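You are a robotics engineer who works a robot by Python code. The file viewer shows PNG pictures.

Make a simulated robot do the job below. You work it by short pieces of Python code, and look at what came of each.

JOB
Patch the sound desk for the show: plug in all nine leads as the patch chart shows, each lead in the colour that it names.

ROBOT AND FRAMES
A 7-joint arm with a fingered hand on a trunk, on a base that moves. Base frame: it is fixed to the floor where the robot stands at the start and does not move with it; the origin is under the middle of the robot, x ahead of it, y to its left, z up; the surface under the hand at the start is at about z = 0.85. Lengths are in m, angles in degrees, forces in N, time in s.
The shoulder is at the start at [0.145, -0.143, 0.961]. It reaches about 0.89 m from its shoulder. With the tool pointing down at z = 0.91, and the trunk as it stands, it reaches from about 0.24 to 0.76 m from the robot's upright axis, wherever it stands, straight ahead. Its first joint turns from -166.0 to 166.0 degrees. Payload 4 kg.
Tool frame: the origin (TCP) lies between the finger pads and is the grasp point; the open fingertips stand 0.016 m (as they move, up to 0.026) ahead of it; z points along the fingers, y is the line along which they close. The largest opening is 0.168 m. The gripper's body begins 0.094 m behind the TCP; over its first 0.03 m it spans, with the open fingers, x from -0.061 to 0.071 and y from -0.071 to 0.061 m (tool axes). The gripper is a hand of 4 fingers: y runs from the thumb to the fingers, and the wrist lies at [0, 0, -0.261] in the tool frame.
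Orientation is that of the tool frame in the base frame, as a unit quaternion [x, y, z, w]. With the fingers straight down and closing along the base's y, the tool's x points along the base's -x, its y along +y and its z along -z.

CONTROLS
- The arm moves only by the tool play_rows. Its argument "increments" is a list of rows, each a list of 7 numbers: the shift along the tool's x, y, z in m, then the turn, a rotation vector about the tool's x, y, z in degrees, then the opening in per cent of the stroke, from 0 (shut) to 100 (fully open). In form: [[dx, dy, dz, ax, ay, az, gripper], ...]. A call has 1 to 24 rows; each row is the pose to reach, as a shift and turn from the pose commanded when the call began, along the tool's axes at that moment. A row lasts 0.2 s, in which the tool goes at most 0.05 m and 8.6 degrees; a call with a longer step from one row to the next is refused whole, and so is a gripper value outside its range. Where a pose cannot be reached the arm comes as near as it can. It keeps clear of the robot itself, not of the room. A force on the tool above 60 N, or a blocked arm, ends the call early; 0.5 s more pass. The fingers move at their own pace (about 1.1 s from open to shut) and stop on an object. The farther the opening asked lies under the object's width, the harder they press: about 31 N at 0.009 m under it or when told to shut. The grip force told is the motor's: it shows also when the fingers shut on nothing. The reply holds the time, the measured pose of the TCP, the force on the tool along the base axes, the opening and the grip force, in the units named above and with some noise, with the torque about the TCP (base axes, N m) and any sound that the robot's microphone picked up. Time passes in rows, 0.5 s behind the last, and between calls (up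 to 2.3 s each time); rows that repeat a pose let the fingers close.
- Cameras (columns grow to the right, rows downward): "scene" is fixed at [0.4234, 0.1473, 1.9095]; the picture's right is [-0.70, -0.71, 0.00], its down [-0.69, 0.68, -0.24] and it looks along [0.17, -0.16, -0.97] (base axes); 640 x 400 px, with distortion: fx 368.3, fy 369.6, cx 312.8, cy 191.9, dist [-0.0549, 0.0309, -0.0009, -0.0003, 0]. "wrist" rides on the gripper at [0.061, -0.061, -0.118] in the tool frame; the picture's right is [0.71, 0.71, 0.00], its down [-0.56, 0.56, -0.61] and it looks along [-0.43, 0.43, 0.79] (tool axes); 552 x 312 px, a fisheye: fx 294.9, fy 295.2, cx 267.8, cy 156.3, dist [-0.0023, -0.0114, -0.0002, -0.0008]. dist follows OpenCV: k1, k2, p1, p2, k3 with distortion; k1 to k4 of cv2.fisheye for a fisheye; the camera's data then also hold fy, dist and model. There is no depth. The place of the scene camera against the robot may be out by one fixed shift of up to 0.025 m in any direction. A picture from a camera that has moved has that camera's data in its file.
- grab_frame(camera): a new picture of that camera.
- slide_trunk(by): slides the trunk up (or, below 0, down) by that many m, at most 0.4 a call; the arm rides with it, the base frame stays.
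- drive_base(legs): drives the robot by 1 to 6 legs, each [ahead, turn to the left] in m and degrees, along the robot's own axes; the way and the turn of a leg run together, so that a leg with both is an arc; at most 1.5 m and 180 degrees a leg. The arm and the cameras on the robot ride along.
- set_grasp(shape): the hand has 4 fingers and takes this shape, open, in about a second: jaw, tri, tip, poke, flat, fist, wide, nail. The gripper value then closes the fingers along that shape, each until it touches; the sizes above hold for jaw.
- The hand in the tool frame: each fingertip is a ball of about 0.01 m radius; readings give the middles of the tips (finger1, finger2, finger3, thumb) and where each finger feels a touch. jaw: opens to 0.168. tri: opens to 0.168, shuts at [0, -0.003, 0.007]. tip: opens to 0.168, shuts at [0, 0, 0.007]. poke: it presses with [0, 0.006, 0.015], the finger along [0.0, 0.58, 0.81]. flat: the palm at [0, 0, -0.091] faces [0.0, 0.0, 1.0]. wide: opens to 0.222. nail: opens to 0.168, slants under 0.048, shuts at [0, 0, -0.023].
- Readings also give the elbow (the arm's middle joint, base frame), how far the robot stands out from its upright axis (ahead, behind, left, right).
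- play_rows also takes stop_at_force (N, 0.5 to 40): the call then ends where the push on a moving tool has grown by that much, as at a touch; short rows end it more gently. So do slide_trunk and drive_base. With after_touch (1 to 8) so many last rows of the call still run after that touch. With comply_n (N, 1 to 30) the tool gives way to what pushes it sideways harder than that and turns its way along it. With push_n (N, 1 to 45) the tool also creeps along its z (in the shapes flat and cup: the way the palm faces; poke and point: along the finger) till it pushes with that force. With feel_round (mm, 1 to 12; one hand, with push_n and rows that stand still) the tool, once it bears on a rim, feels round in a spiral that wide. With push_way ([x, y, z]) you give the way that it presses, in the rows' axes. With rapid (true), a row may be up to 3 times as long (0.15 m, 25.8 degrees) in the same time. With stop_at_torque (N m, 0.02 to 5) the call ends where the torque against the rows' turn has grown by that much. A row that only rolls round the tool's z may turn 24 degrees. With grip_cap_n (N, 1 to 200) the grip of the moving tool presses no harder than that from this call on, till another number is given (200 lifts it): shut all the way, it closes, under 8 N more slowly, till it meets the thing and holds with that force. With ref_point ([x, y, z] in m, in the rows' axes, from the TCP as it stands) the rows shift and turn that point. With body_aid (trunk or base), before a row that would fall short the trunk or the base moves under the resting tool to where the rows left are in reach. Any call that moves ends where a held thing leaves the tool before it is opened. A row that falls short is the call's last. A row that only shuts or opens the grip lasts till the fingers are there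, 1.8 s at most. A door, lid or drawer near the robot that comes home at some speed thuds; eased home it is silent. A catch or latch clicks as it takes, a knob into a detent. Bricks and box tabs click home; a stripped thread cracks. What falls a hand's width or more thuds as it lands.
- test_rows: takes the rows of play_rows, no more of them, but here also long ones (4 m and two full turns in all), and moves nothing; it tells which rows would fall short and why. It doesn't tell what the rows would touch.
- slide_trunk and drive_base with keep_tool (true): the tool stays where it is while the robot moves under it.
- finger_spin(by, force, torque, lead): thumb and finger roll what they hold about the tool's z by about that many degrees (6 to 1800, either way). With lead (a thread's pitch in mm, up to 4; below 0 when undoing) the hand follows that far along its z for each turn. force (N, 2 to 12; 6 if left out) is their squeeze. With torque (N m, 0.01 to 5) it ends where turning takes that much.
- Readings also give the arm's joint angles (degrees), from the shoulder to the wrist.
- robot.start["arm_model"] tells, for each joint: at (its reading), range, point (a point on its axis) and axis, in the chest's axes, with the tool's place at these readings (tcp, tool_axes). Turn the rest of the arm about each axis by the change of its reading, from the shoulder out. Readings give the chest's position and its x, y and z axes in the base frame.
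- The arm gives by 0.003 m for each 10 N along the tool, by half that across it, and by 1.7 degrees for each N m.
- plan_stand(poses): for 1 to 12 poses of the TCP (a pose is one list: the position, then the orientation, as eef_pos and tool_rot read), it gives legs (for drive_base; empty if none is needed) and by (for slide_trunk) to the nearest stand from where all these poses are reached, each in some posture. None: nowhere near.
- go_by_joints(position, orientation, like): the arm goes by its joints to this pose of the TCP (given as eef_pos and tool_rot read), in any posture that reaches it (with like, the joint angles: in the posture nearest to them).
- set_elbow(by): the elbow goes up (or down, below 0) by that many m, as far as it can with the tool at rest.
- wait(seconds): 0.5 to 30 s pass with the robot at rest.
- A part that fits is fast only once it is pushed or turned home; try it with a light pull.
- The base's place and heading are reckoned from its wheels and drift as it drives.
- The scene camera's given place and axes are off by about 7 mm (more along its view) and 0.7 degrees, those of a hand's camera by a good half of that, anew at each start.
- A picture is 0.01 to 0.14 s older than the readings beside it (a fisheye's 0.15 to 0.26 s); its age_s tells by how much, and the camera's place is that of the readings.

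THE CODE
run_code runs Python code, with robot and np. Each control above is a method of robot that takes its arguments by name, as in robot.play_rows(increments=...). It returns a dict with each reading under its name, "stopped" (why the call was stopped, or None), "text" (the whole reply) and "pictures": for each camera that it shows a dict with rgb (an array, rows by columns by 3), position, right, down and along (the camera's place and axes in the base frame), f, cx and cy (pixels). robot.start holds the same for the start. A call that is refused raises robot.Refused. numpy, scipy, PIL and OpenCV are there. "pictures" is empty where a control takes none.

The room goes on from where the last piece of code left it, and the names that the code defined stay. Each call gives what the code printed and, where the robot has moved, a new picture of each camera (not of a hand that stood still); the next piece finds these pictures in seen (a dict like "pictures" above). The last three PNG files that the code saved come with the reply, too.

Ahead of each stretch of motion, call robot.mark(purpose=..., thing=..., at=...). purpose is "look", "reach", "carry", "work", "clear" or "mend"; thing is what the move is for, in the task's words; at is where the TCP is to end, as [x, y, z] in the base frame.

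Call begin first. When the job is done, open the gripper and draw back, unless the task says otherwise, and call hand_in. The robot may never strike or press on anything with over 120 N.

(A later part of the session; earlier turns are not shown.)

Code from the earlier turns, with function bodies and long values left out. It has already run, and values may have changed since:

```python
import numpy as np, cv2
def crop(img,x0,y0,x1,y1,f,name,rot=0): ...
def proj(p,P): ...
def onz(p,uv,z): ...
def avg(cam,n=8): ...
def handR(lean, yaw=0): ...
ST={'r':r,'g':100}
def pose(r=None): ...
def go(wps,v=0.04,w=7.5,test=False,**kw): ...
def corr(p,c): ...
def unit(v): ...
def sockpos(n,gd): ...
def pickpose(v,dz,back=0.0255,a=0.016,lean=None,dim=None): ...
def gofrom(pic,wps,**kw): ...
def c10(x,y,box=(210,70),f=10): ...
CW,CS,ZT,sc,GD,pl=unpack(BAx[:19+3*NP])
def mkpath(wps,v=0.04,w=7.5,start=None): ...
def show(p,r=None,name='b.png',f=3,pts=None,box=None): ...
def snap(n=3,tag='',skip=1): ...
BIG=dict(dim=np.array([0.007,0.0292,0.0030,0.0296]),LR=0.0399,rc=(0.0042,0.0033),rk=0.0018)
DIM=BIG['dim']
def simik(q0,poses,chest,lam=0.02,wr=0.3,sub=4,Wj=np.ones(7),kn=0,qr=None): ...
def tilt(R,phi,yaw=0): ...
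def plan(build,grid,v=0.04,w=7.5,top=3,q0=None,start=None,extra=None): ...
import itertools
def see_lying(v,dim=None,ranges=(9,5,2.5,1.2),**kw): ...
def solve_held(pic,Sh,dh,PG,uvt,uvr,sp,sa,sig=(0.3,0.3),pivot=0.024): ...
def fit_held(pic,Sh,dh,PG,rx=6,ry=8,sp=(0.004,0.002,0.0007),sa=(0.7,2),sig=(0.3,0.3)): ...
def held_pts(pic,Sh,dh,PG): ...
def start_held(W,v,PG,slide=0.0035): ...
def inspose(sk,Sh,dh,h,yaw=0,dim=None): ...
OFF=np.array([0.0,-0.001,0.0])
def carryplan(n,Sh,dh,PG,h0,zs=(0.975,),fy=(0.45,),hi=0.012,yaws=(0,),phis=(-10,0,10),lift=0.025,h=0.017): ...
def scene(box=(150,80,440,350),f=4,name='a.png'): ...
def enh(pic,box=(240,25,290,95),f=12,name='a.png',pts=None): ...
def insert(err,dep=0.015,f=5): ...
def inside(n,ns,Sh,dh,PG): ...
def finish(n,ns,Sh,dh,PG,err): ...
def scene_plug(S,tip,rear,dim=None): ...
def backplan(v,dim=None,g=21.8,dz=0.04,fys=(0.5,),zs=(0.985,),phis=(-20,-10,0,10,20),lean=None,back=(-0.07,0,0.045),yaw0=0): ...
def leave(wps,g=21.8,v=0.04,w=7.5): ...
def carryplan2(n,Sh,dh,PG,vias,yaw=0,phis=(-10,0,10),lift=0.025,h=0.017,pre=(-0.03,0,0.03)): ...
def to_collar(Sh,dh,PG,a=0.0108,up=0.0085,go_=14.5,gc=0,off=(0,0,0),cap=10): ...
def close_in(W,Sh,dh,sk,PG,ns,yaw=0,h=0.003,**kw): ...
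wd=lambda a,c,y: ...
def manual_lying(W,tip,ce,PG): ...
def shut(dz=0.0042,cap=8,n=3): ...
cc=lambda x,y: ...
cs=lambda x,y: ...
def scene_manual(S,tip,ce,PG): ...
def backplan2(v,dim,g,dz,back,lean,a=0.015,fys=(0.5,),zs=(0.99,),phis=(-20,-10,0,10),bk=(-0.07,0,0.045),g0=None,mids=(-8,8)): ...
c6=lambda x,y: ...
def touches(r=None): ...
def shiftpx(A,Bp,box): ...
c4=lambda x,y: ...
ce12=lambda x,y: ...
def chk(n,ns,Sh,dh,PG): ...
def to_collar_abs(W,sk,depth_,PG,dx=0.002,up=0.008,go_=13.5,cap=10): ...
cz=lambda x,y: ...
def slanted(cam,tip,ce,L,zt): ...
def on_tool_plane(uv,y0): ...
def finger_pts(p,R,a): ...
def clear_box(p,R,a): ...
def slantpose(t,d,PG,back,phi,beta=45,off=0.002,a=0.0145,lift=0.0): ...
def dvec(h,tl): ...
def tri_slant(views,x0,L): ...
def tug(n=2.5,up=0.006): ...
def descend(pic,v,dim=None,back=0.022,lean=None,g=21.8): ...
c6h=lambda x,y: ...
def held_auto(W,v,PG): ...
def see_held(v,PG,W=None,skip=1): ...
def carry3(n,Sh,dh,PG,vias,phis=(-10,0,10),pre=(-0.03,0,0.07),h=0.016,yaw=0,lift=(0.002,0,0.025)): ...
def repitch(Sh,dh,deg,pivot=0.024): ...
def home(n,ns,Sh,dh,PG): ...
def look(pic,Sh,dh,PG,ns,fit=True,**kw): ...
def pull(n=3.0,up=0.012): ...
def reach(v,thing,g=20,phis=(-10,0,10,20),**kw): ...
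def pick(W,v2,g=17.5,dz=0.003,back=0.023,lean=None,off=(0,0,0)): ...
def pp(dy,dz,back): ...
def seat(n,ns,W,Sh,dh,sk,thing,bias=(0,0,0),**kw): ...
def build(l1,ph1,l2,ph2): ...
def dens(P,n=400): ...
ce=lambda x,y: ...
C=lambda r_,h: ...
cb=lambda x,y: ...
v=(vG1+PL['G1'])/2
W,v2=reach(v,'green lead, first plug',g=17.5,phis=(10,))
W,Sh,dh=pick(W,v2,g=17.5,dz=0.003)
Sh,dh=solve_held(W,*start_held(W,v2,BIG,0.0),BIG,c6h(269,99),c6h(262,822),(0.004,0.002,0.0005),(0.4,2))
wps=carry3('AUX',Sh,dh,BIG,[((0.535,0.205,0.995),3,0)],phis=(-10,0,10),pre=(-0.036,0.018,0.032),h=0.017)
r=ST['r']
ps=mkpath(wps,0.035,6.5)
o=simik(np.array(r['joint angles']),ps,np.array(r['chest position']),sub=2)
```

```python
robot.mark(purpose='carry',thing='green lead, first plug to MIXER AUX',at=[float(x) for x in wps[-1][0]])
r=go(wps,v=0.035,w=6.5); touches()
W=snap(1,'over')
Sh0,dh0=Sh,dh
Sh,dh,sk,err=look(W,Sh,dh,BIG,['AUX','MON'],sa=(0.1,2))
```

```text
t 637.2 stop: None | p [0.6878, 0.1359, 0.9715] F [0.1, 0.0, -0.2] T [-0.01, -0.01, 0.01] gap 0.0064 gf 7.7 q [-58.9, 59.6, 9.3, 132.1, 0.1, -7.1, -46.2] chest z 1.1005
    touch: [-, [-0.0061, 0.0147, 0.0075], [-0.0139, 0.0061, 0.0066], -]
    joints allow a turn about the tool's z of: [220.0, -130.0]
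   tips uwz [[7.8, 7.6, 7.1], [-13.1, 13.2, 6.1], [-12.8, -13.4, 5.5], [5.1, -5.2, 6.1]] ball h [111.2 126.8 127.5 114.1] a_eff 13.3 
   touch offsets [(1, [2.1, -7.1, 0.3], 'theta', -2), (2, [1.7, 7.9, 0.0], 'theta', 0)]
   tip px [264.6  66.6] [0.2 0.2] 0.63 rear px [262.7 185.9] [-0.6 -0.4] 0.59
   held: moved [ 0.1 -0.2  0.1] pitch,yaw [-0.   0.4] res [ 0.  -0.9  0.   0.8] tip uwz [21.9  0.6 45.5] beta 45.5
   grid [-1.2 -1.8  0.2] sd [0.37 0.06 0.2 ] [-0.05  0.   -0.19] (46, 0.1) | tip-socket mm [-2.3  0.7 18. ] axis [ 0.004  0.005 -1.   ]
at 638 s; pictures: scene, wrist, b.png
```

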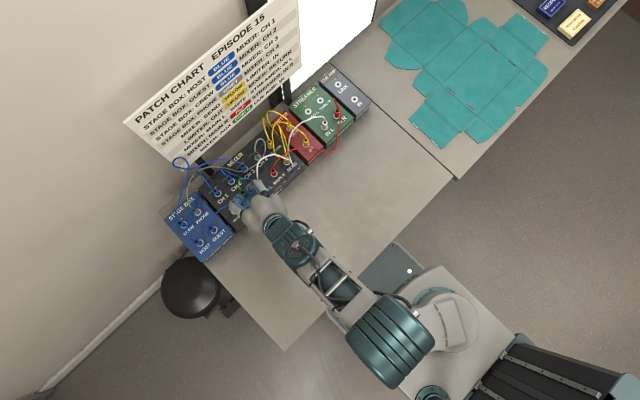

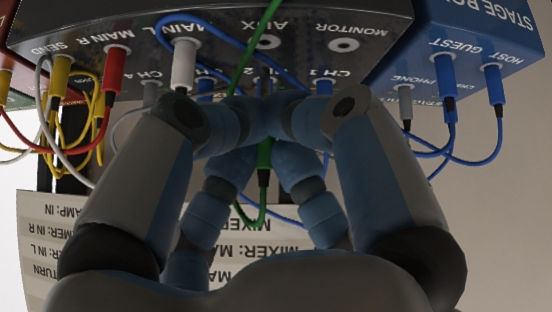

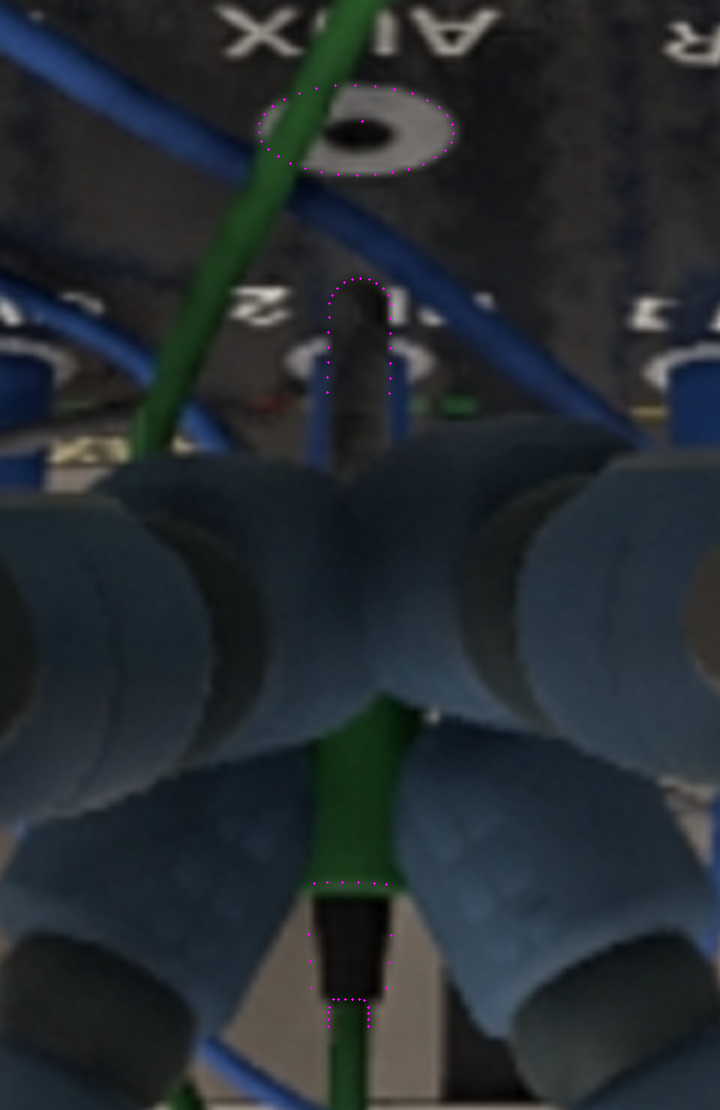

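```python
robot.mark(purpose='work',thing='green plug into MIXER AUX',at=[float(x) for x in pose()[0]-[0,0,0.03]])
Wov=W
W,Sh,dh,sk,err=close_in(W,Sh,dh,sk,BIG,['AUX','MON'],sa=(0.1,2))
```

```text
t 640.0 stop: None | p [0.6898, 0.1352, 0.954] F [0.4, 0.0, -1.0] T [0.05, 0.0, 0.02] gap 0.0064 gf 8.5 q [-58.6, 58.8, 12.4, 131.9, 0.7, -9.7, -46.1] chest z 1.1005
    touch: [-, [-0.006, 0.0147, 0.0062], [-0.0141, 0.0054, 0.0073], -]
    joints allow a turn about the tool's z of: [220.0, -130.0]
   tip px [264.8  66.9] [0.2 0.6] 0.39 rear px [263.7 186. ] [ 1.  -0.2] 0.55
   held: moved [-0.1  0.4  0.1] pitch,yaw [-0.  -0.3] res [ 0.  -1.3 -0.1  1.1] tip uwz [21.7  0.7 45.5] beta 45.4
   grid [-0.1 -1.7 -0. ] sd [0.48 0.08 0.22] [ 0.    0.   -0.07] (45, 0.14) | tip-socket mm [-0.1 -0.   2.4] axis [-0.003 -0.008 -1.   ]
at 641 s; pictures: scene, wrist, b.png, c.png
```

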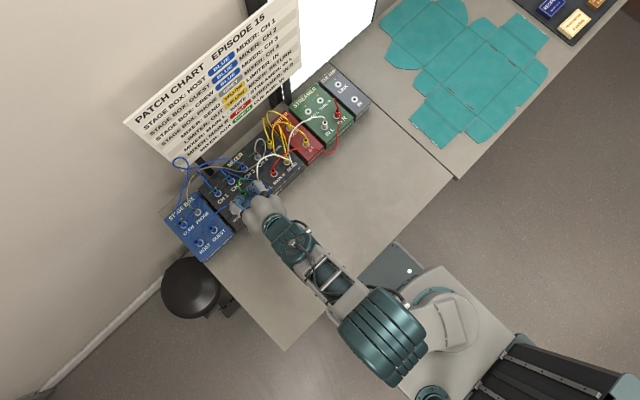

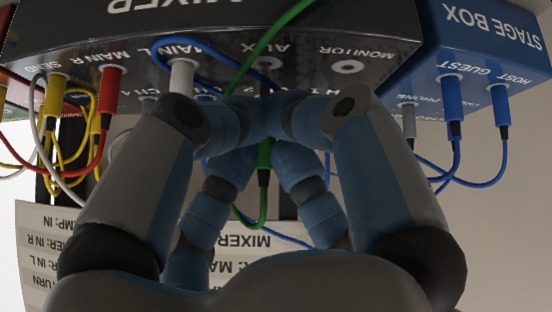

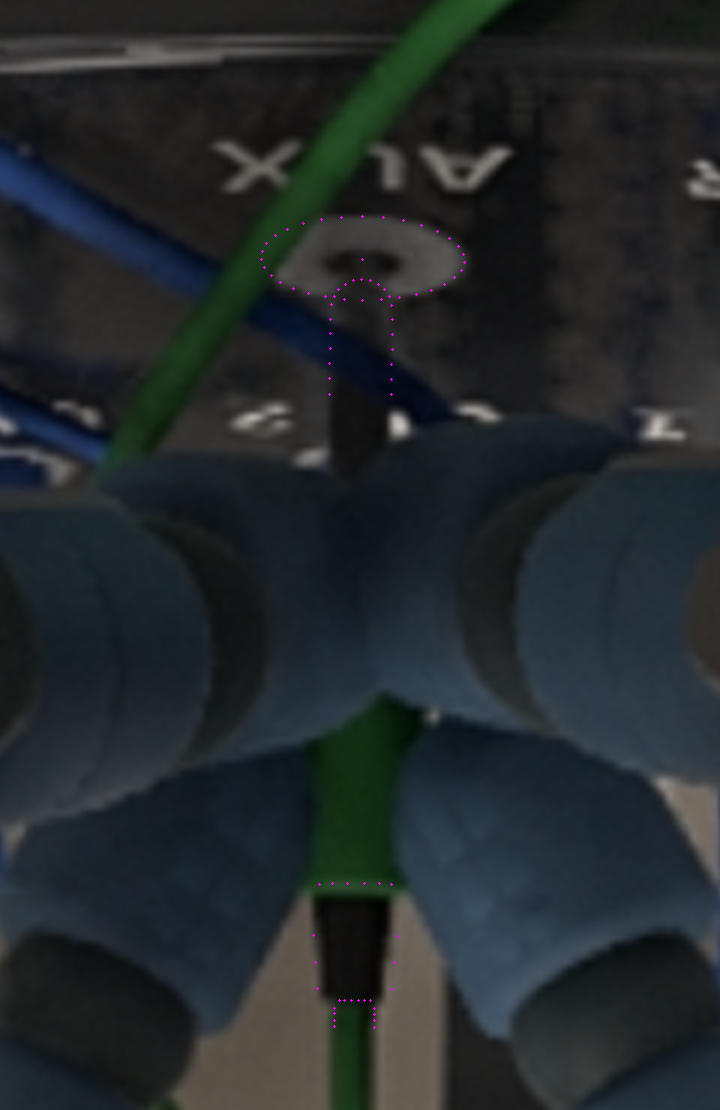

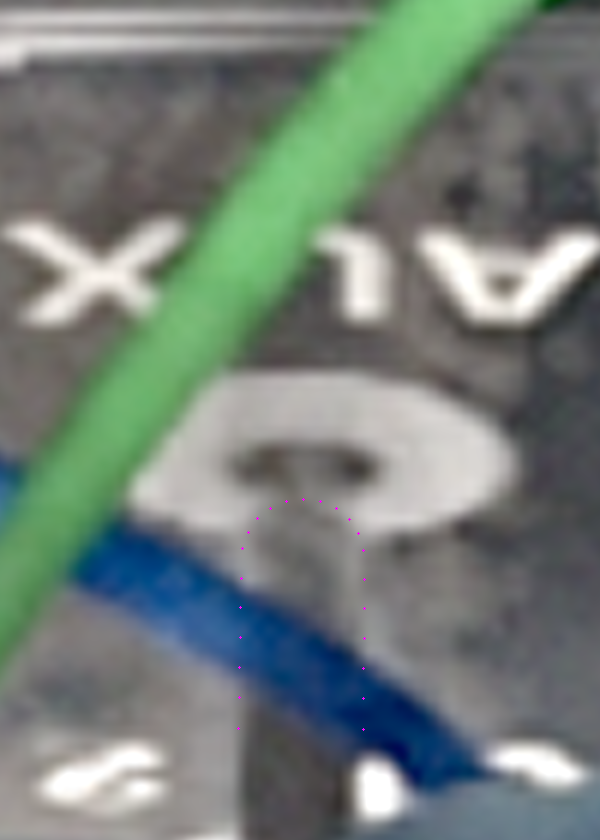

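```python
Sh,dh=solve_held(W,Sh,dh,BIG,np.array([264.7,66.4]),np.array([263.1,186.2]),(0.0005,0.001,0.0002),(0.05,2))
ok=finish('AUX',['MON'],Sh,dh,BIG,err); print(ok)
```

```text
held: moved [ 0.1 -0.2 -0. ] pitch,yaw [0.  0.2] res [ 0.   0.1  0.  -0.1] tip uwz [21.8  0.7 45.6] beta 45.4
t 644.6 stop: None | p [0.6896, 0.1358, 0.939] F [-0.5, 0.2, 4.2] T [0.02, -0.06, 0.05] gap 0.0064 gf 7.5 q [-58.4, 58.6, 15.2, 132.6, 0.8, -13.4, -45.9] chest z 1.1006
    touch: [-, [-0.0063, 0.0146, 0.0062], [-0.0143, 0.0057, 0.0069], -]
    joints allow a turn about the tool's z of: [220.0, -150.0]
   tip-socket [  0.3  -1.2 -12. ] (0, nan) collar shift px [0.2 0.6] 0.57
   to collar [ 4.6 -0.1 18.5]
t 649.3 stop: None | p [0.6943, 0.1354, 0.957] F [-0.9, 0.9, 3.5] T [0.02, 0.01, -0.01] gap 0.0034 gf 5.2 q [-57.8, 57.9, 12.4, 131.0, 0.8, -8.6, -45.9] chest z 1.1005
    touch: [-, [-0.0029, 0.0098, 0.0093], [-0.009, 0.0026, 0.0094], -]
    joints allow a turn about the tool's z of: [220.0, -140.0]
   tips uwz [[7.0, 8.0, 6.5], [-11.2, 11.6, 5.7], [-10.5, -11.2, 6.4], [6.9, -7.3, 7.1]]
t 651.7 stop: None | p [0.6938, 0.1349, 0.9363] F [-3.6, -0.1, 21.2] T [0.01, -0.22, 0.01] gap 0.002 gf 4.4 q [-57.9, 57.8, 16.5, 132.5, 0.9, -15.6, -45.7] chest z 1.1015
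    mean force: [-2.32, -0.01, 12.52]
    touch: [-, [-0.0012, 0.0103, 0.0115], [-0.0092, 0.0014, 0.0101], -]
    joints allow a turn about the tool's z of: [220.0, -150.0]
    heard: snap
   tips uwz [[7.1, 8.1, 7.8], [-11.1, 11.0, 7.4], [-10.5, -11.2, 6.4], [6.6, -7.1, 7.0]]
t 653.7 stop: None | p [0.6939, 0.1357, 0.9409] F [-1.1, -0.2, -2.1] T [-0.01, 0.11, -0.05] gap 0.0026 gf 7.1 q [-57.5, 57.2, 14.9, 131.8, 1.1, -11.7, -45.6] chest z 1.1003
    mean force: [-0.17, -0.06, -0.13]
    touch: [-, [-0.0046, 0.0101, 0.0078], [-0.0087, 0.0038, 0.0083], -]
    joints allow a turn about the tool's z of: [220.0, -140.0]
   balls rel socket mm [[-14.4, 6.5, 25.7], [-2.4, 10.3, 39.5], [-3.2, -10.8, 39.1], [-14.5, -6.0, 26.9]] (4, 0.03)
True
at 654 s; pictures: scene, wrist, a.png, b.png
```

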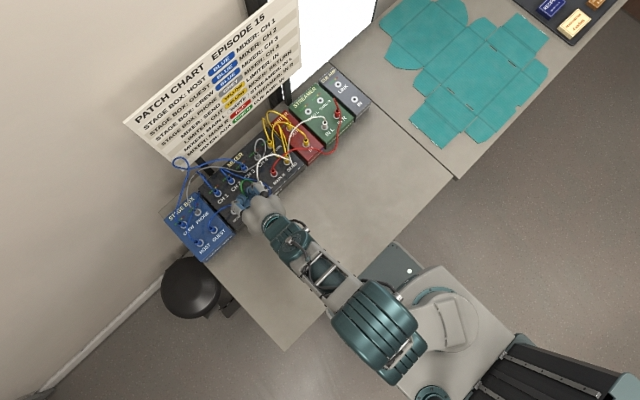

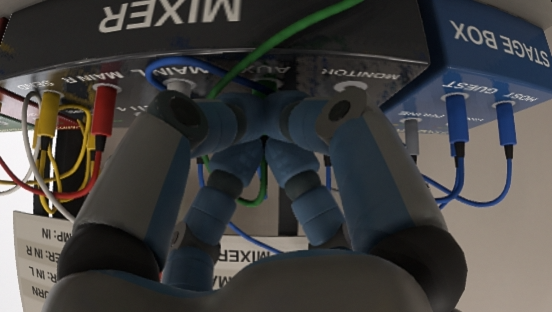

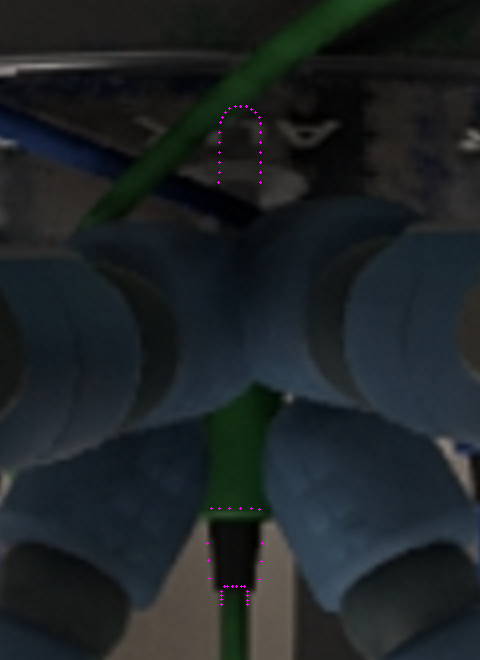

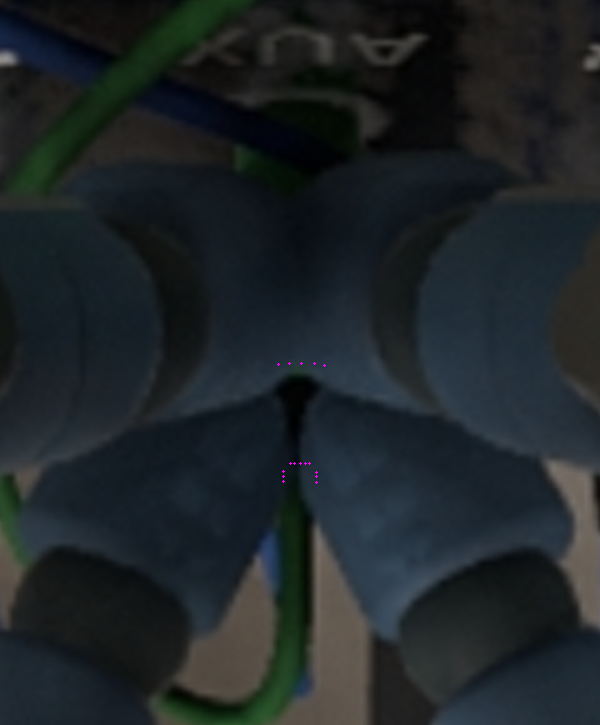

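```python
S=avg('scene',3); bs=corr(S,CS); show(bs,None,'a.png',f=7,box=(205,150,365,320),pts=proj(bs,np.array([[0.433,0.131,0.857],[0.393,0.133,0.857],[0.363,0.134,0.857]])))
```

```text
at 654 s; pictures: a.png
```

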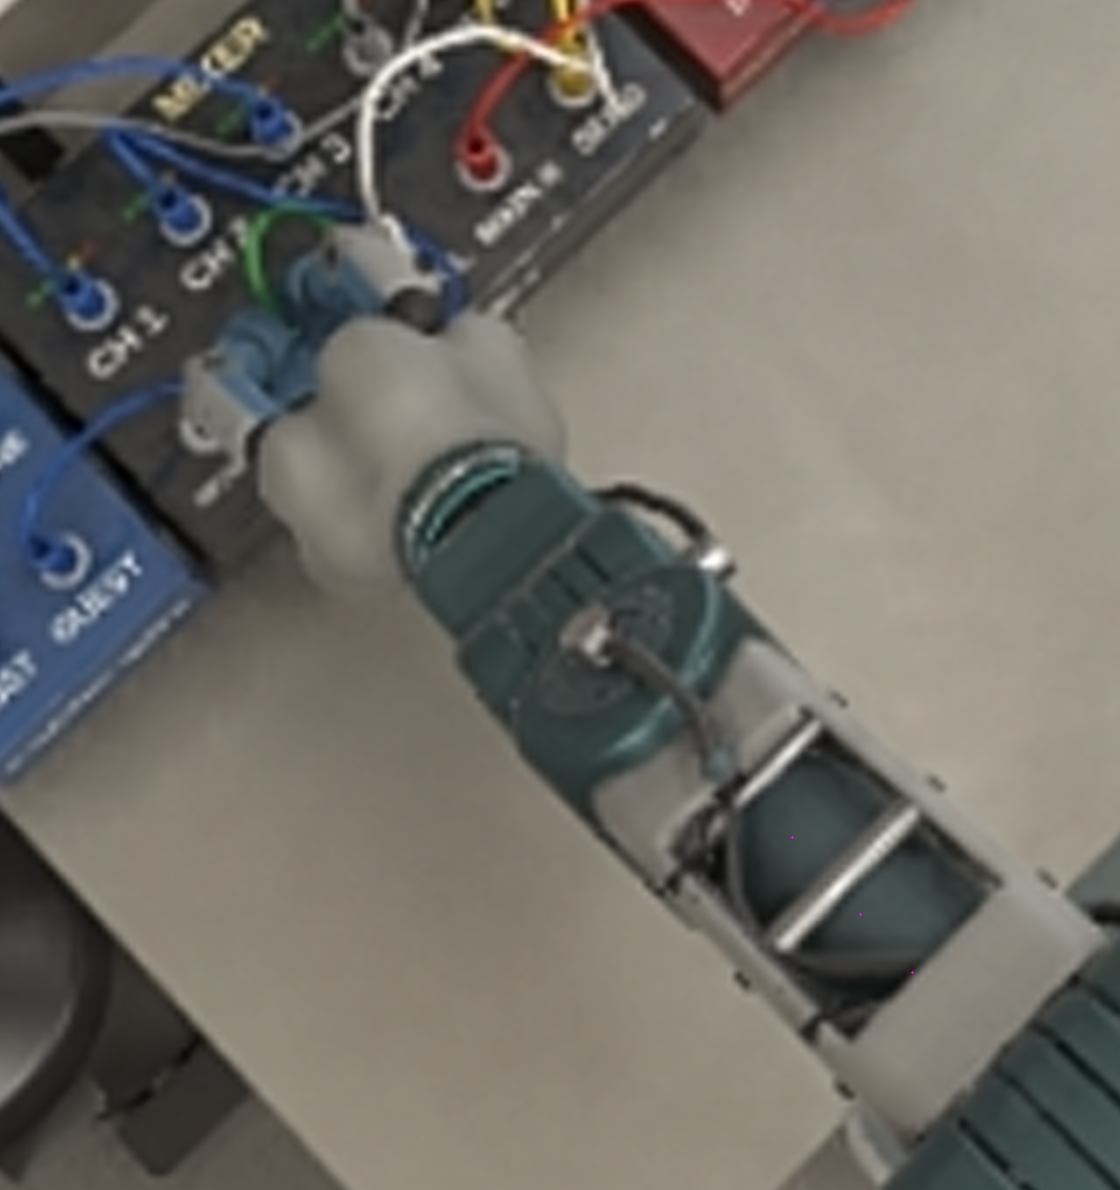

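```python
v=np.array([0.405,0.135,3.0])
wps,o=backplan2(v,DIM,18.5,0.07,0.022,45,g0=18.5,zs=(0.99,),phis=(0,10),mids=(8,))
assert o[:,7].max()<3
robot.mark(purpose='reach',thing='green lead, second plug',at=[float(x) for x in wps[-1][0]]); r=leave(wps,g=18.5)
W=snap(2,'pre'); show(corr(W,CW),None,'b.png',f=4,box=(150,30,390,260))
```

```text
cost 177 (0.99, 0.5, 0, 8) rows 16 end [-49.  46.  27. 112.   0.  87. -45.   0.] max|q5| 1.0 min q4 112.0 max q6 87.0 err 0.0
   cost 187 (0.99, 0.5, 10, 8) rows 16 end [-45.  42.  25. 114.  -4.  86. -40.   0.] max|q5| 20.0 min q4 114.0 max q6 86.0 err 0.0
t 658.3 stop: None | p [0.4219, 0.1379, 0.9429] F [-0.3, -0.1, 0.1] T [0.01, 0.0, -0.01] gap 0.0318 gf 0.1 q [-49.9, 47.2, 26.4, 112.0, -1.0, 86.1, -43.9] chest z 1.1001
    joints allow a turn about the tool's z of: [290.0, -220.0]
at 658 s; pictures: scene, wrist, b.png
```

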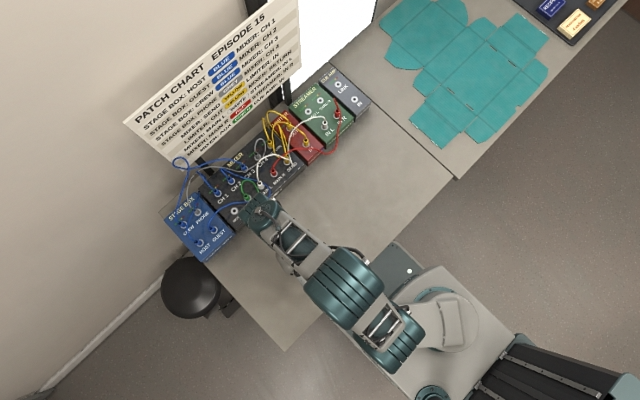

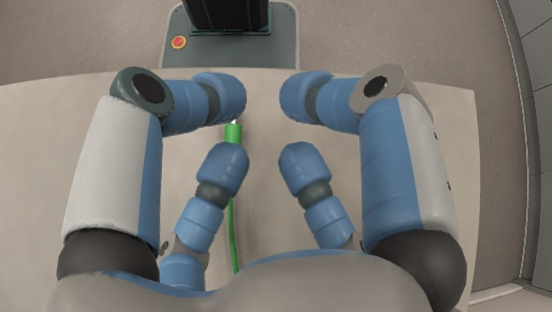

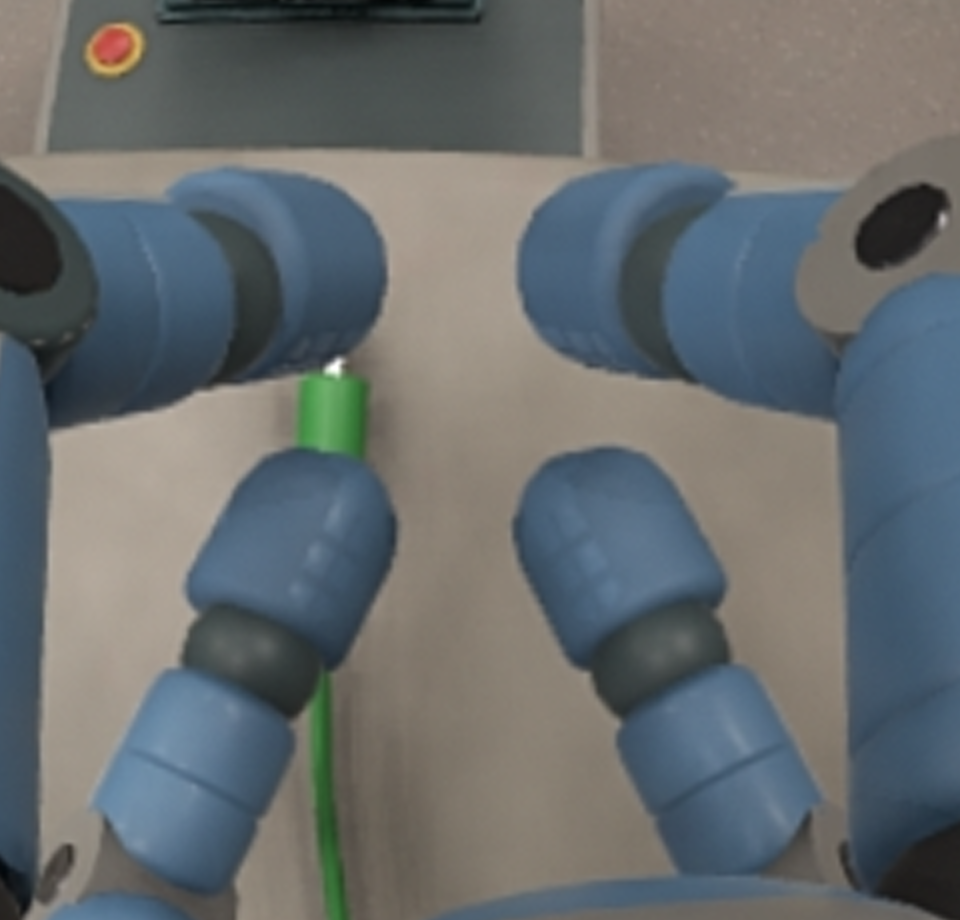

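```python
b=corr(W,CW); cq=lambda x,y:c10(x,y,(150,30),4)
s0,c0=onz(b,[cq(334,377),cq(321,675)],ZT+0.007); d=unit((s0-c0)*[1,1,0]); v=np.r_[s0[:2],np.degrees(np.arctan2(-d[1],-d[0]))]; print(v)
p1,R=pickpose(v,0.035,0.022,0.015,45,DIM); robot.mark(purpose='reach',thing='green lead, second plug',at=[float(x) for x in p1])
r=gofrom(W,[(p1,R,18.5)],v=0.018)
W,v2=see_lying(v)
```

```text
[0.393  0.1097 0.3037]
t 659.4 stop: None | p [0.4123, 0.1102, 0.9095] F [-0.6, 0.0, 0.4] T [0.01, -0.01, 0.03] gap 0.0318 gf 0.0 q [-45.5, 45.9, 28.9, 117.2, 3.1, 78.6, -48.9] chest z 1.1001
    joints allow a turn about the tool's z of: [290.0, -220.0]
   plug [ 0.3954  0.1083 -2.0652] was [0.393  0.1097 0.3037] (33, 0.27)
at 659 s; pictures: scene, wrist, b.png
```

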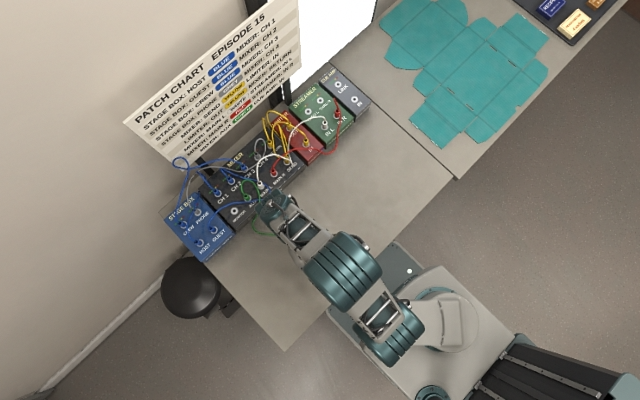

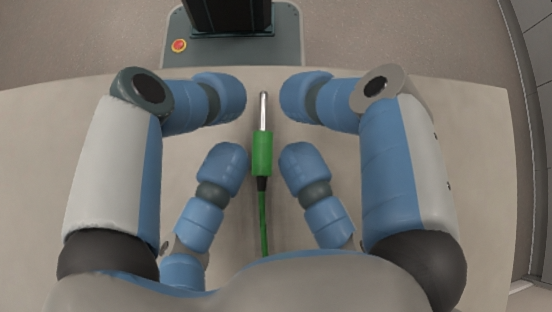

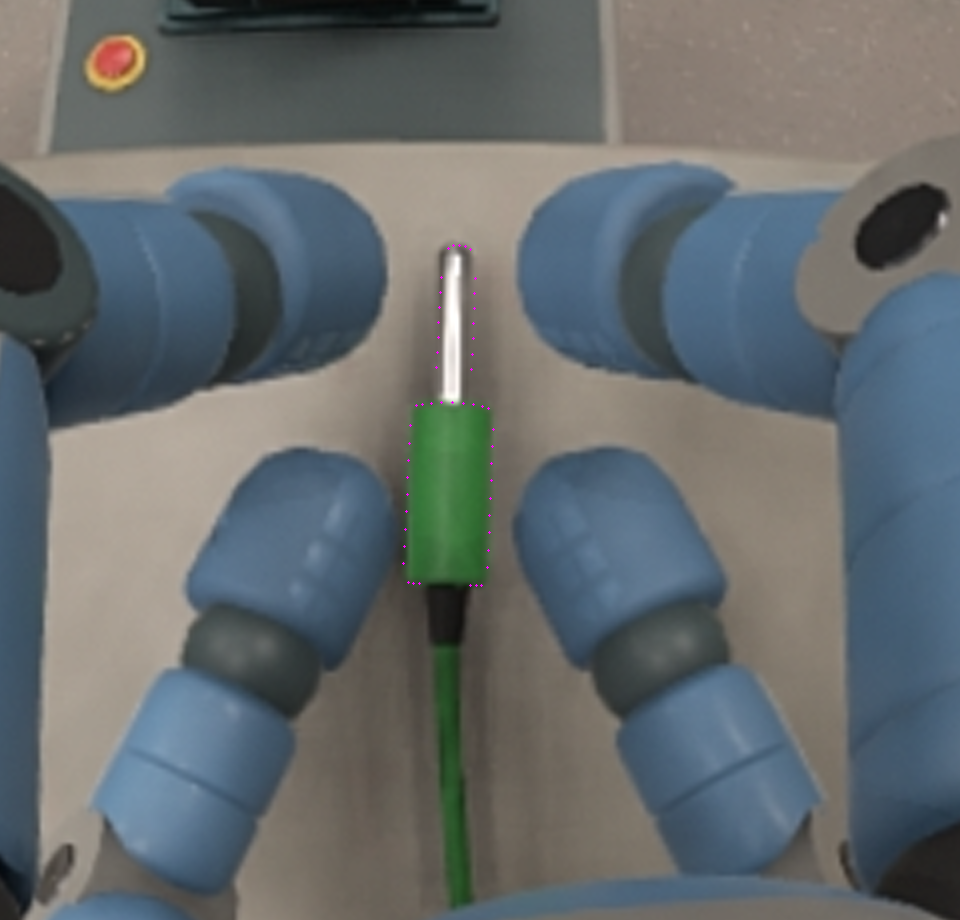

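```python
W,Sh,dh=pick(W,v2+[0,0,0.5],g=18.5,dz=0.003)
S=avg('scene',3); crop(S['rgb'],215,75,385,255,6,'b.png')
```

```text
t 661.9 stop: stopped in row 10: the force on the tool changed by as much as was asked; the commanded pose now lies on the row's line, as far along as the tool got | p [0.4127, 0.1078, 0.8785] F [-0.3, 0.0, 0.4] T [-0.02, 0.02, 0.01] gap 0.0315 gf 0.1 q [-45.0, 46.6, 34.8, 116.1, 1.5, 74.4, -46.4] chest z 1.1001
    joints allow a turn about the tool's z of: [290.0, -220.0]
    stopped in row 10: the force on the tool changed by as much as was asked; the commanded pose now lies on the row's line, as far along as the tool got
   tips uwz [[18.3, 17.6, 7.5], [-17.4, 17.7, 6.6], [-17.7, -18.0, 6.1], [17.5, -16.5, 7.7]] ball h [36.5 11.8 12.1 36. ] a_eff 17.9 
   touch offsets []
t 663.2 stop: None | p [0.4129, 0.1077, 0.8757] F [0.3, 0.5, 2.7] T [0.02, -0.04, 0.0] gap 0.0086 gf 0.0 q [-44.8, 46.4, 35.4, 115.9, 1.5, 74.1, -46.4] chest z 1.1001
    mean force: [-0.33, 0.0, 2.38]
    touch: [-, [-0.0063, 0.0179, 0.0112], [-0.019, 0.0061, 0.0122], -]
    joints allow a turn about the tool's z of: [290.0, -220.0]
t 664.4 stop: None | p [0.4131, 0.1076, 0.8752] F [0.0, 0.4, -0.2] T [0.0, -0.03, 0.05] gap 0.0065 gf 8.0 q [-44.8, 46.4, 35.5, 115.9, 1.5, 74.0, -46.4] chest z 1.1001
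    mean force: [0.16, -0.12, 0.28]
    touch: [-, [-0.0058, 0.0148, 0.007], [-0.0147, 0.0058, 0.0073], -]
   tips uwz [[6.3, 7.0, 7.1], [-12.4, 12.0, 5.8], [-14.2, -13.4, 6.6], [5.7, -6.1, 6.6]]
   tips uwz [[6.3, 7.0, 7.1], [-12.4, 12.0, 5.8], [-14.2, -13.4, 6.6], [5.7, -6.1, 6.6]] ball h [25.1 12.6 11.  25. ] a_eff 12.7 
   touch offsets [(1, [0.5, -5.7, -2.3], 'theta', 22), (2, [-0.1, 7.1, -0.7], 'theta', 6)]
   slide 0.0
   tip px [261.1  64.9] [-2.  -2.6] 0.75 rear px [264.2 184.2] [ 1.2 -1.2] 0.58
   held: moved [ 0.7  0.2 -0.9] pitch,yaw [ 0.9 -1.5] res [ 0.1  0.9 -0.1 -0.7] tip uwz [22.1 -1.5 46.9] beta 45.5
at 668 s; pictures: scene, wrist, a.png, b.png
```

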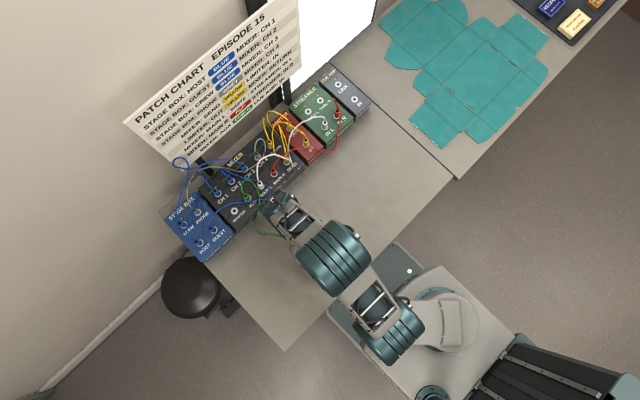

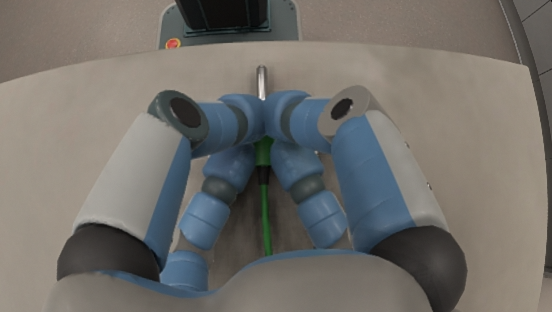

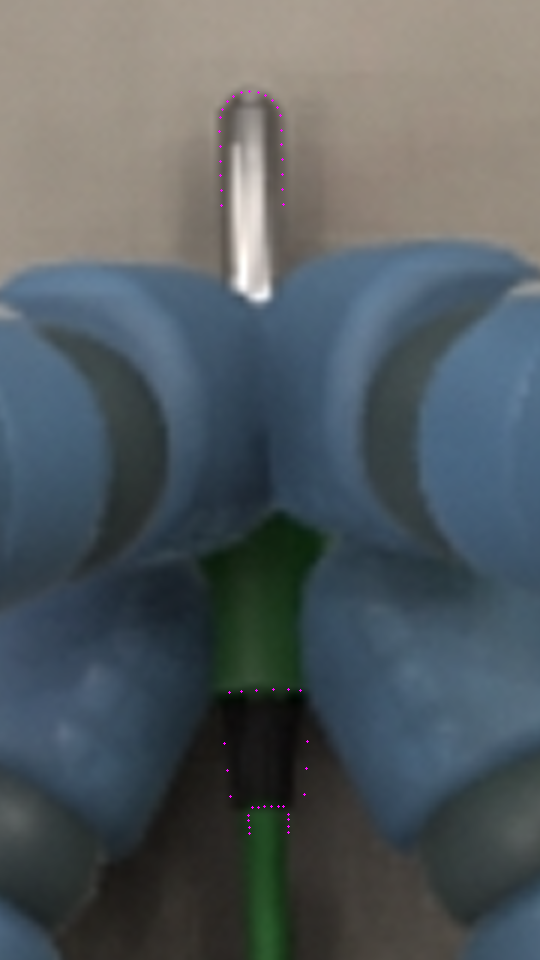

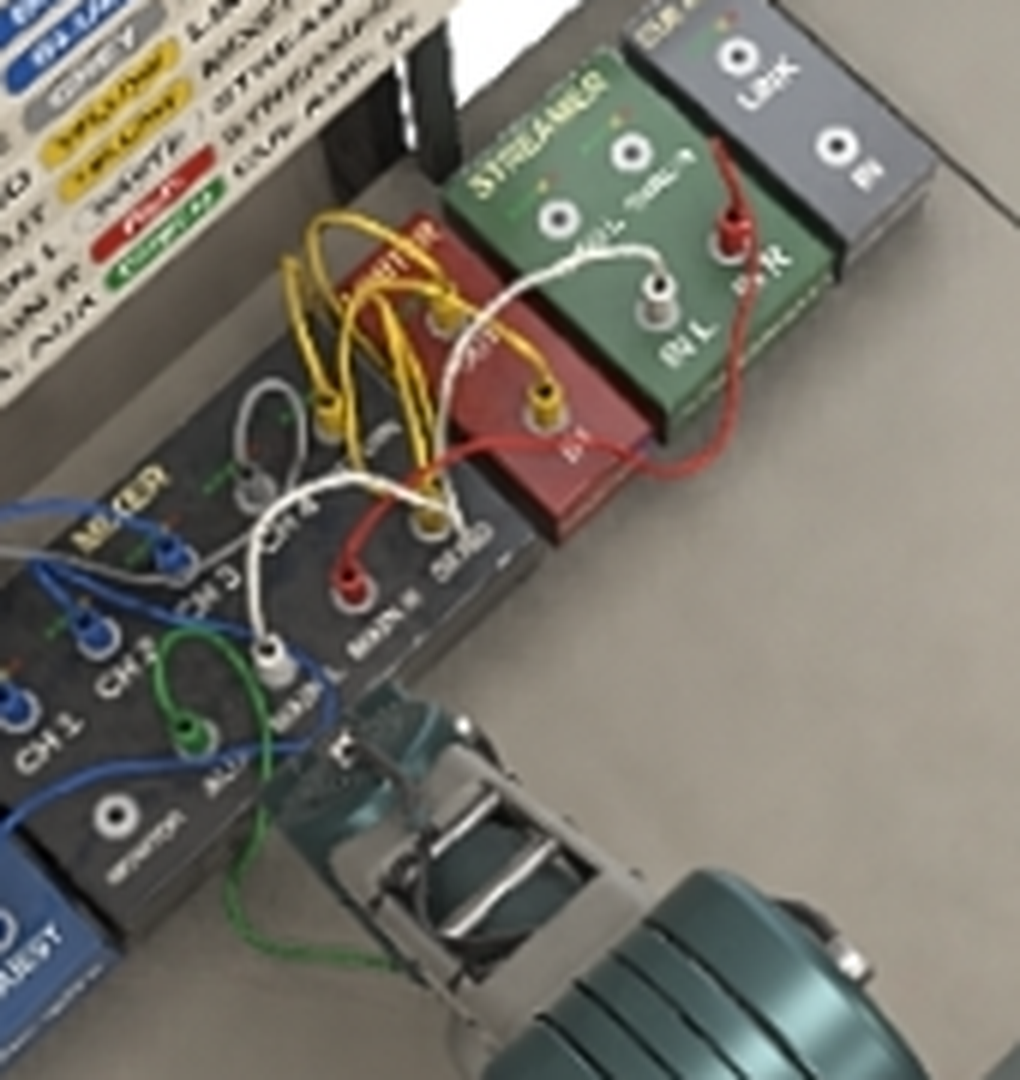

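```python
Sh,dh=solve_held(W,*start_held(W,v2,BIG,0.0),BIG,c6h(250,88),c6h(264,805),(0.004,0.002,0.0005),(0.4,2))
A=sockpos('AUX',GD)+OFF+[0,0,0.04]; skC=sockpos('CUEIN',GD)+OFF
p0,R0_=pose(); pi,Ri=inspose(skC,Sh,dh,0.016,0,BIG['dim']); CE=Sh-dh*0.04
def atc(c,R): return np.array(c)-R@CE
def build(y1,y2,ph1,ph2):
    R1=tilt(handR(16,y1),ph1,y1); R2=tilt(handR(-16,y2),ph2,y2); R3=tilt(Ri,-5)
    return [(p0+[0.002,0,0.025],R0_,0,0.012),(atc((0.485,-0.02,0.995),R1),R1,0),(atc((0.575,-0.20,1.06),R2),R2,0),(atc((0.682,-0.266,1.025),R3),R3,0)]
wps,o=plan(build,list(itertools.product((0,12,24),(0,10,20),(0,-10),(0,-10,-20))),v=0.035,w=6.5,top=6)
ps=mkpath(wps,0.035,6.5); P=np.array([p+R@CE for p,R,g in ps]); T=np.array([p+R@(Sh+dh*0.0296) for p,R,g in ps])
print(o.round(0)); print(np.c_[P,np.linalg.norm(P-A,axis=1),T].round(3))
```

```text
held: moved [ 1.1 -0.  -0.9] pitch,yaw [ 0.6 -1.6] res [ 0.1  1.7 -0.1 -1.4] tip uwz [22.2 -1.4 47.4] beta 45.1
   cost 270 (0, 0, 0, -10) rows 19 end [  3.  58.  11. 124. -38.  14. -88.   0.] max|q5| 38.0 min q4 116.0 max q6 77.0 err 0.0
   cost 273 (0, 10, 0, -10) rows 19 end [  3.  59.  11. 123. -38.  14. -88.   0.] max|q5| 38.0 min q4 116.0 max q6 77.0 err 0.0
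   cost 277 (0, 0, 0, 0) rows 19 end [ -0.  63.  12. 121. -39.  15. -89.   0.] max|q5| 39.0 min q4 116.0 max q6 77.0 err 0.0
   cost 279 (0, 0, 0, -20) rows 20 end [  7.  54.   9. 126. -37.  13. -88.   0.] max|q5| 37.0 min q4 116.0 max q6 77.0 err 0.0
   cost 280 (0, 10, 0, -20) rows 20 end [  6.  55.   9. 125. -38.  13. -88.   0.] max|q5| 38.0 min q4 116.0 max q6 77.0 err 0.0
   cost 281 (0, 10, 0, 0) rows 19 end [ -1.  64.  13. 121. -39.  15. -89.   0.] max|q5| 39.0 min q4 115.0 max q6 77.0 err 0.0
[[-45.  46.  35. 116.   2.  75. -47.   0.]
 [-45.  46.  33. 116.   2.  77. -47.   0.]
 [-45.  47.  28. 117.   3.  77. -48.   0.]
 [-44.  47.  20. 121.   6.  76. -53.   0.]
 [-41.  47.  11. 124.  11.  76. -60.   0.]
 [-36.  46.   4. 125.  16.  76. -69.   0.]
 [-32.  47.  -2. 125.  18.  75. -76.   0.]
 [-29.  48.  -6. 125.  18.  73. -81.   0.]
 [-26.  50.  -9. 124.  17.  71. -85.   0.]
 [-23.  52. -11. 123.  14.  68. -87.   0.]
 [-19.  54. -12. 123.   8.  65. -88.   0.]
 [-15.  56. -12. 122.   2.  60. -88.   0.]
 [-12.  57. -12. 122.  -5.  55. -87.   0.]
 [ -9.  58. -11. 122. -11.  50. -86.   0.]
 [ -5.  60.  -9. 123. -20.  43. -84.   0.]
 [ -2.  60.  -5. 124. -27.  36. -84.   0.]
 [  1.  60.   0. 124. -32.  27. -85.   0.]
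 [  3.  59.   7. 124. -36.  18. -87.   0.]
 [  3.  58.  11. 124. -38.  14. -88.   0.]]
[[ 0.434  0.107  0.862  0.286  0.364  0.107  0.863]
 [ 0.434  0.107  0.874  0.282  0.365  0.107  0.874]
 [ 0.437  0.105  0.889  0.276  0.367  0.106  0.887]
 [ 0.444  0.09   0.911  0.268  0.375  0.09   0.902]
 [ 0.454  0.063  0.937  0.262  0.387  0.063  0.921]
 [ 0.466  0.03   0.963  0.263  0.4    0.029  0.94 ]
 [ 0.478 -0.003  0.985  0.27   0.416 -0.004  0.955]
 [ 0.49  -0.032  1.001  0.279  0.431 -0.034  0.965]
 [ 0.502 -0.063  1.015  0.293  0.446 -0.067  0.974]
 [ 0.516 -0.096  1.029  0.311  0.464 -0.101  0.983]
 [ 0.53  -0.128  1.041  0.331  0.483 -0.135  0.99 ]
 [ 0.546 -0.159  1.05   0.351  0.503 -0.167  0.996]
 [ 0.562 -0.185  1.057  0.368  0.525 -0.195  1.   ]
 [ 0.58  -0.205  1.061  0.381  0.548 -0.216  1.   ]
 [ 0.599 -0.222  1.06   0.391  0.574 -0.233  0.996]
 [ 0.621 -0.238  1.054  0.398  0.603 -0.248  0.988]
 [ 0.645 -0.252  1.045  0.404  0.634 -0.26   0.976]
 [ 0.67  -0.262  1.032  0.408  0.667 -0.269  0.963]
 [ 0.682 -0.266  1.025  0.41   0.682 -0.272  0.956]]
at 668 s; pictures: none, as the robot has not moved
```

```python
wps=build(8,10,0,-10)
robot.mark(purpose='carry',thing='green lead, second plug to CUE AMP IN',at=[float(x) for x in pi])
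r=go(wps[:3],v=0.032,w=6.5); touches()
W=snap(1,'mid'); S=avg('scene',1); crop(S['rgb'],215,65,405,255,5,'b.png'); show(W,None,'a.png',f=6,box=(220,50,310,260),pts=held_pts(W,Sh,dh,BIG))
```

```text
t 671.9 stop: None | p [0.5481, -0.206, 1.0523] F [0.4, 0.6, -0.1] T [0.0, 0.0, -0.01] gap 0.0065 gf 8.0 q [-3.5, 54.6, -13.3, 123.7, -14.9, 52.4, -94.0] chest z 1.1
    touch: [-, [-0.0066, 0.0139, 0.007], [-0.0158, 0.0053, 0.0066], -]
    joints allow a turn about the tool's z of: [260.0, -80.0]
   tips uwz [[6.3, 7.0, 7.1], [-12.4, 12.0, 5.8], [-14.2, -13.4, 6.6], [5.7, -6.1, 6.6]] ball h [193.1 198.5 202.6 196. ] a_eff 12.7 
   touch offsets [(1, [3.4, -6.4, 0.6], 'theta', -5), (2, [-0.3, 5.9, -0.8], 'theta', 8)]
at 674 s; pictures: scene, wrist, b.png, a.png
```

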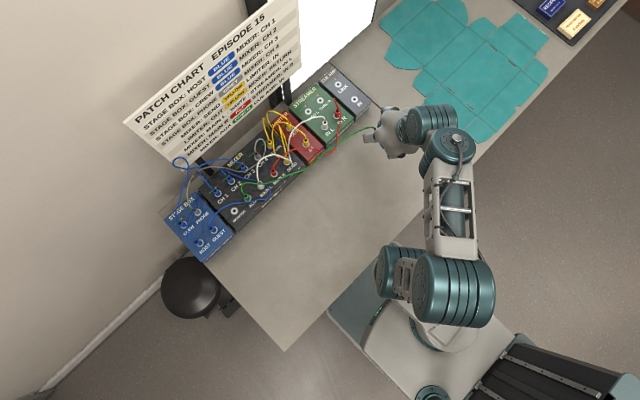

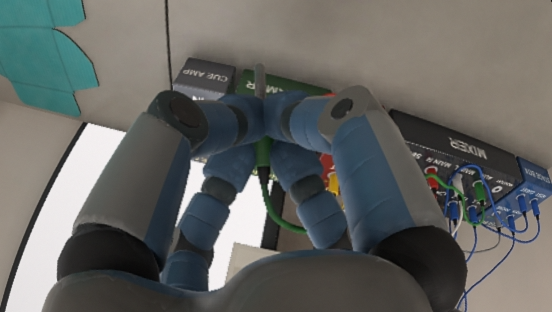

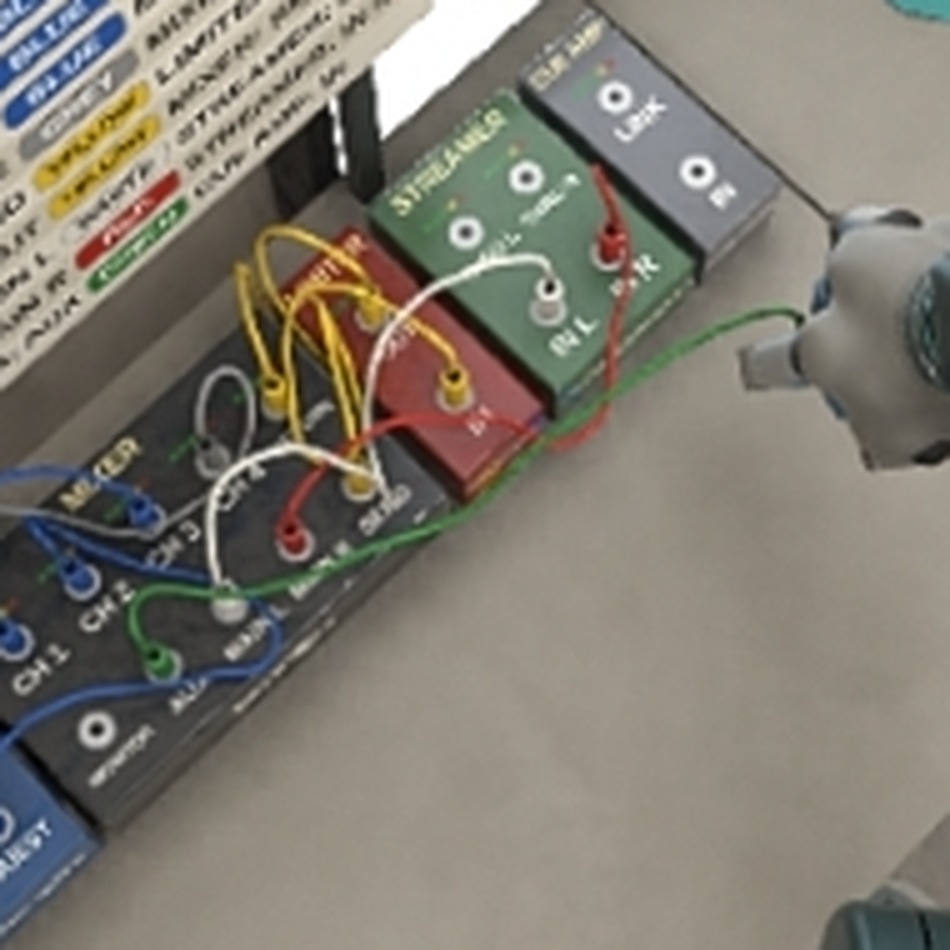

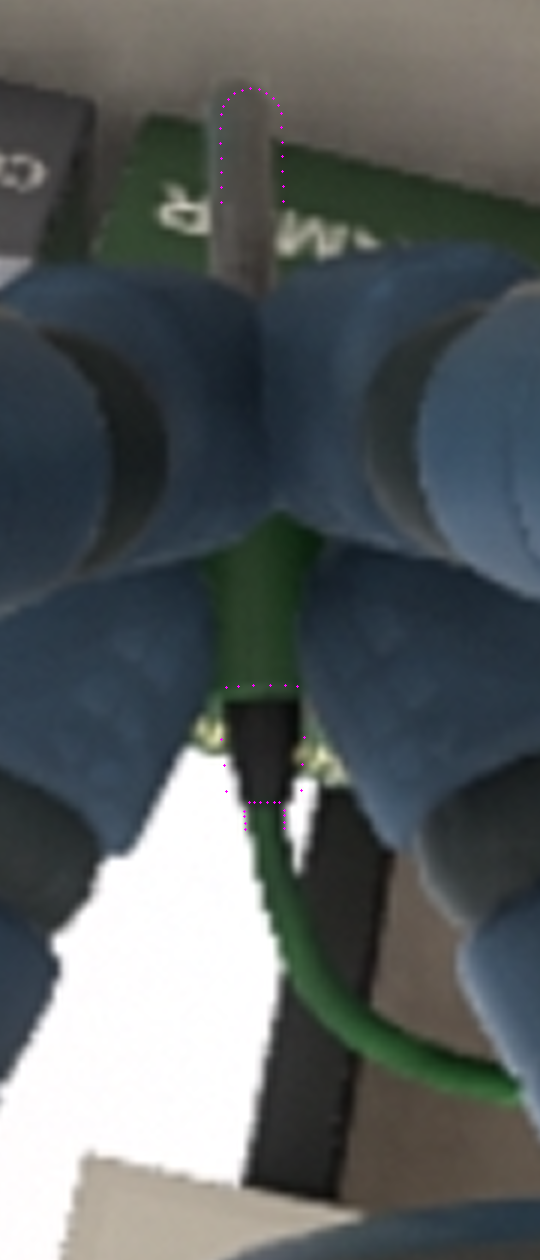

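```python
R3=tilt(Ri,-4); r=go([(atc((0.686,-0.268,1.015),R3),R3,0)],v=0.02,w=5); touches()
W=snap(1,'mid'); S=avg('scene',1); crop(S['rgb'],215,65,405,255,5,'c.png')
Sh1,dh1,sk,err=look(W,Sh,dh,BIG,['CUEIN','LINK'],sa=(0.1,4),rx=8,ry=4)
```

```text
t 677.9 stop: None | p [0.6681, -0.2689, 0.9936] F [-0.9, -0.1, 0.2] T [0.0, 0.02, 0.0] gap 0.0064 gf 7.6 q [7.1, 53.4, 11.6, 125.3, -37.8, 11.3, -88.1] chest z 1.1
    touch: [-, [-0.0062, 0.0143, 0.0066], [-0.0156, 0.0046, 0.0073], -]
    joints allow a turn about the tool's z of: [260.0, -80.0]
   tips uwz [[6.3, 7.0, 7.1], [-11.9, 12.3, 6.2], [-14.2, -13.4, 6.6], [5.7, -6.1, 6.6]] ball h [134.2 147.5 150.3 135.7] a_eff 12.9 
   touch offsets [(1, [2.1, -6.5, 1.9], 'theta', -16), (2, [0.6, 5.6, -0.7], 'theta', 8)]
   tip px [258.7  64.6] [-2.6 -0.2] 0.63 rear px [265.2 185.5] [1.6 2.2] 0.63
   held: moved [-0.7  0.3 -0.3] pitch,yaw [ 0.1 -1.9] res [ 0.2  3.7 -0.2 -3.2] tip uwz [21.9 -2.9 46.6] beta 45.2
   grid [1.8 0.3 0.6] sd [0.67 0.1  0.41] [-0.    0.02 -0.11] (50, 0.07) | tip-socket mm [-21.3  15.7  41.4] axis [ 0.005 -0.101 -0.995]
at 680 s; pictures: scene, wrist, c.png, b.png
```

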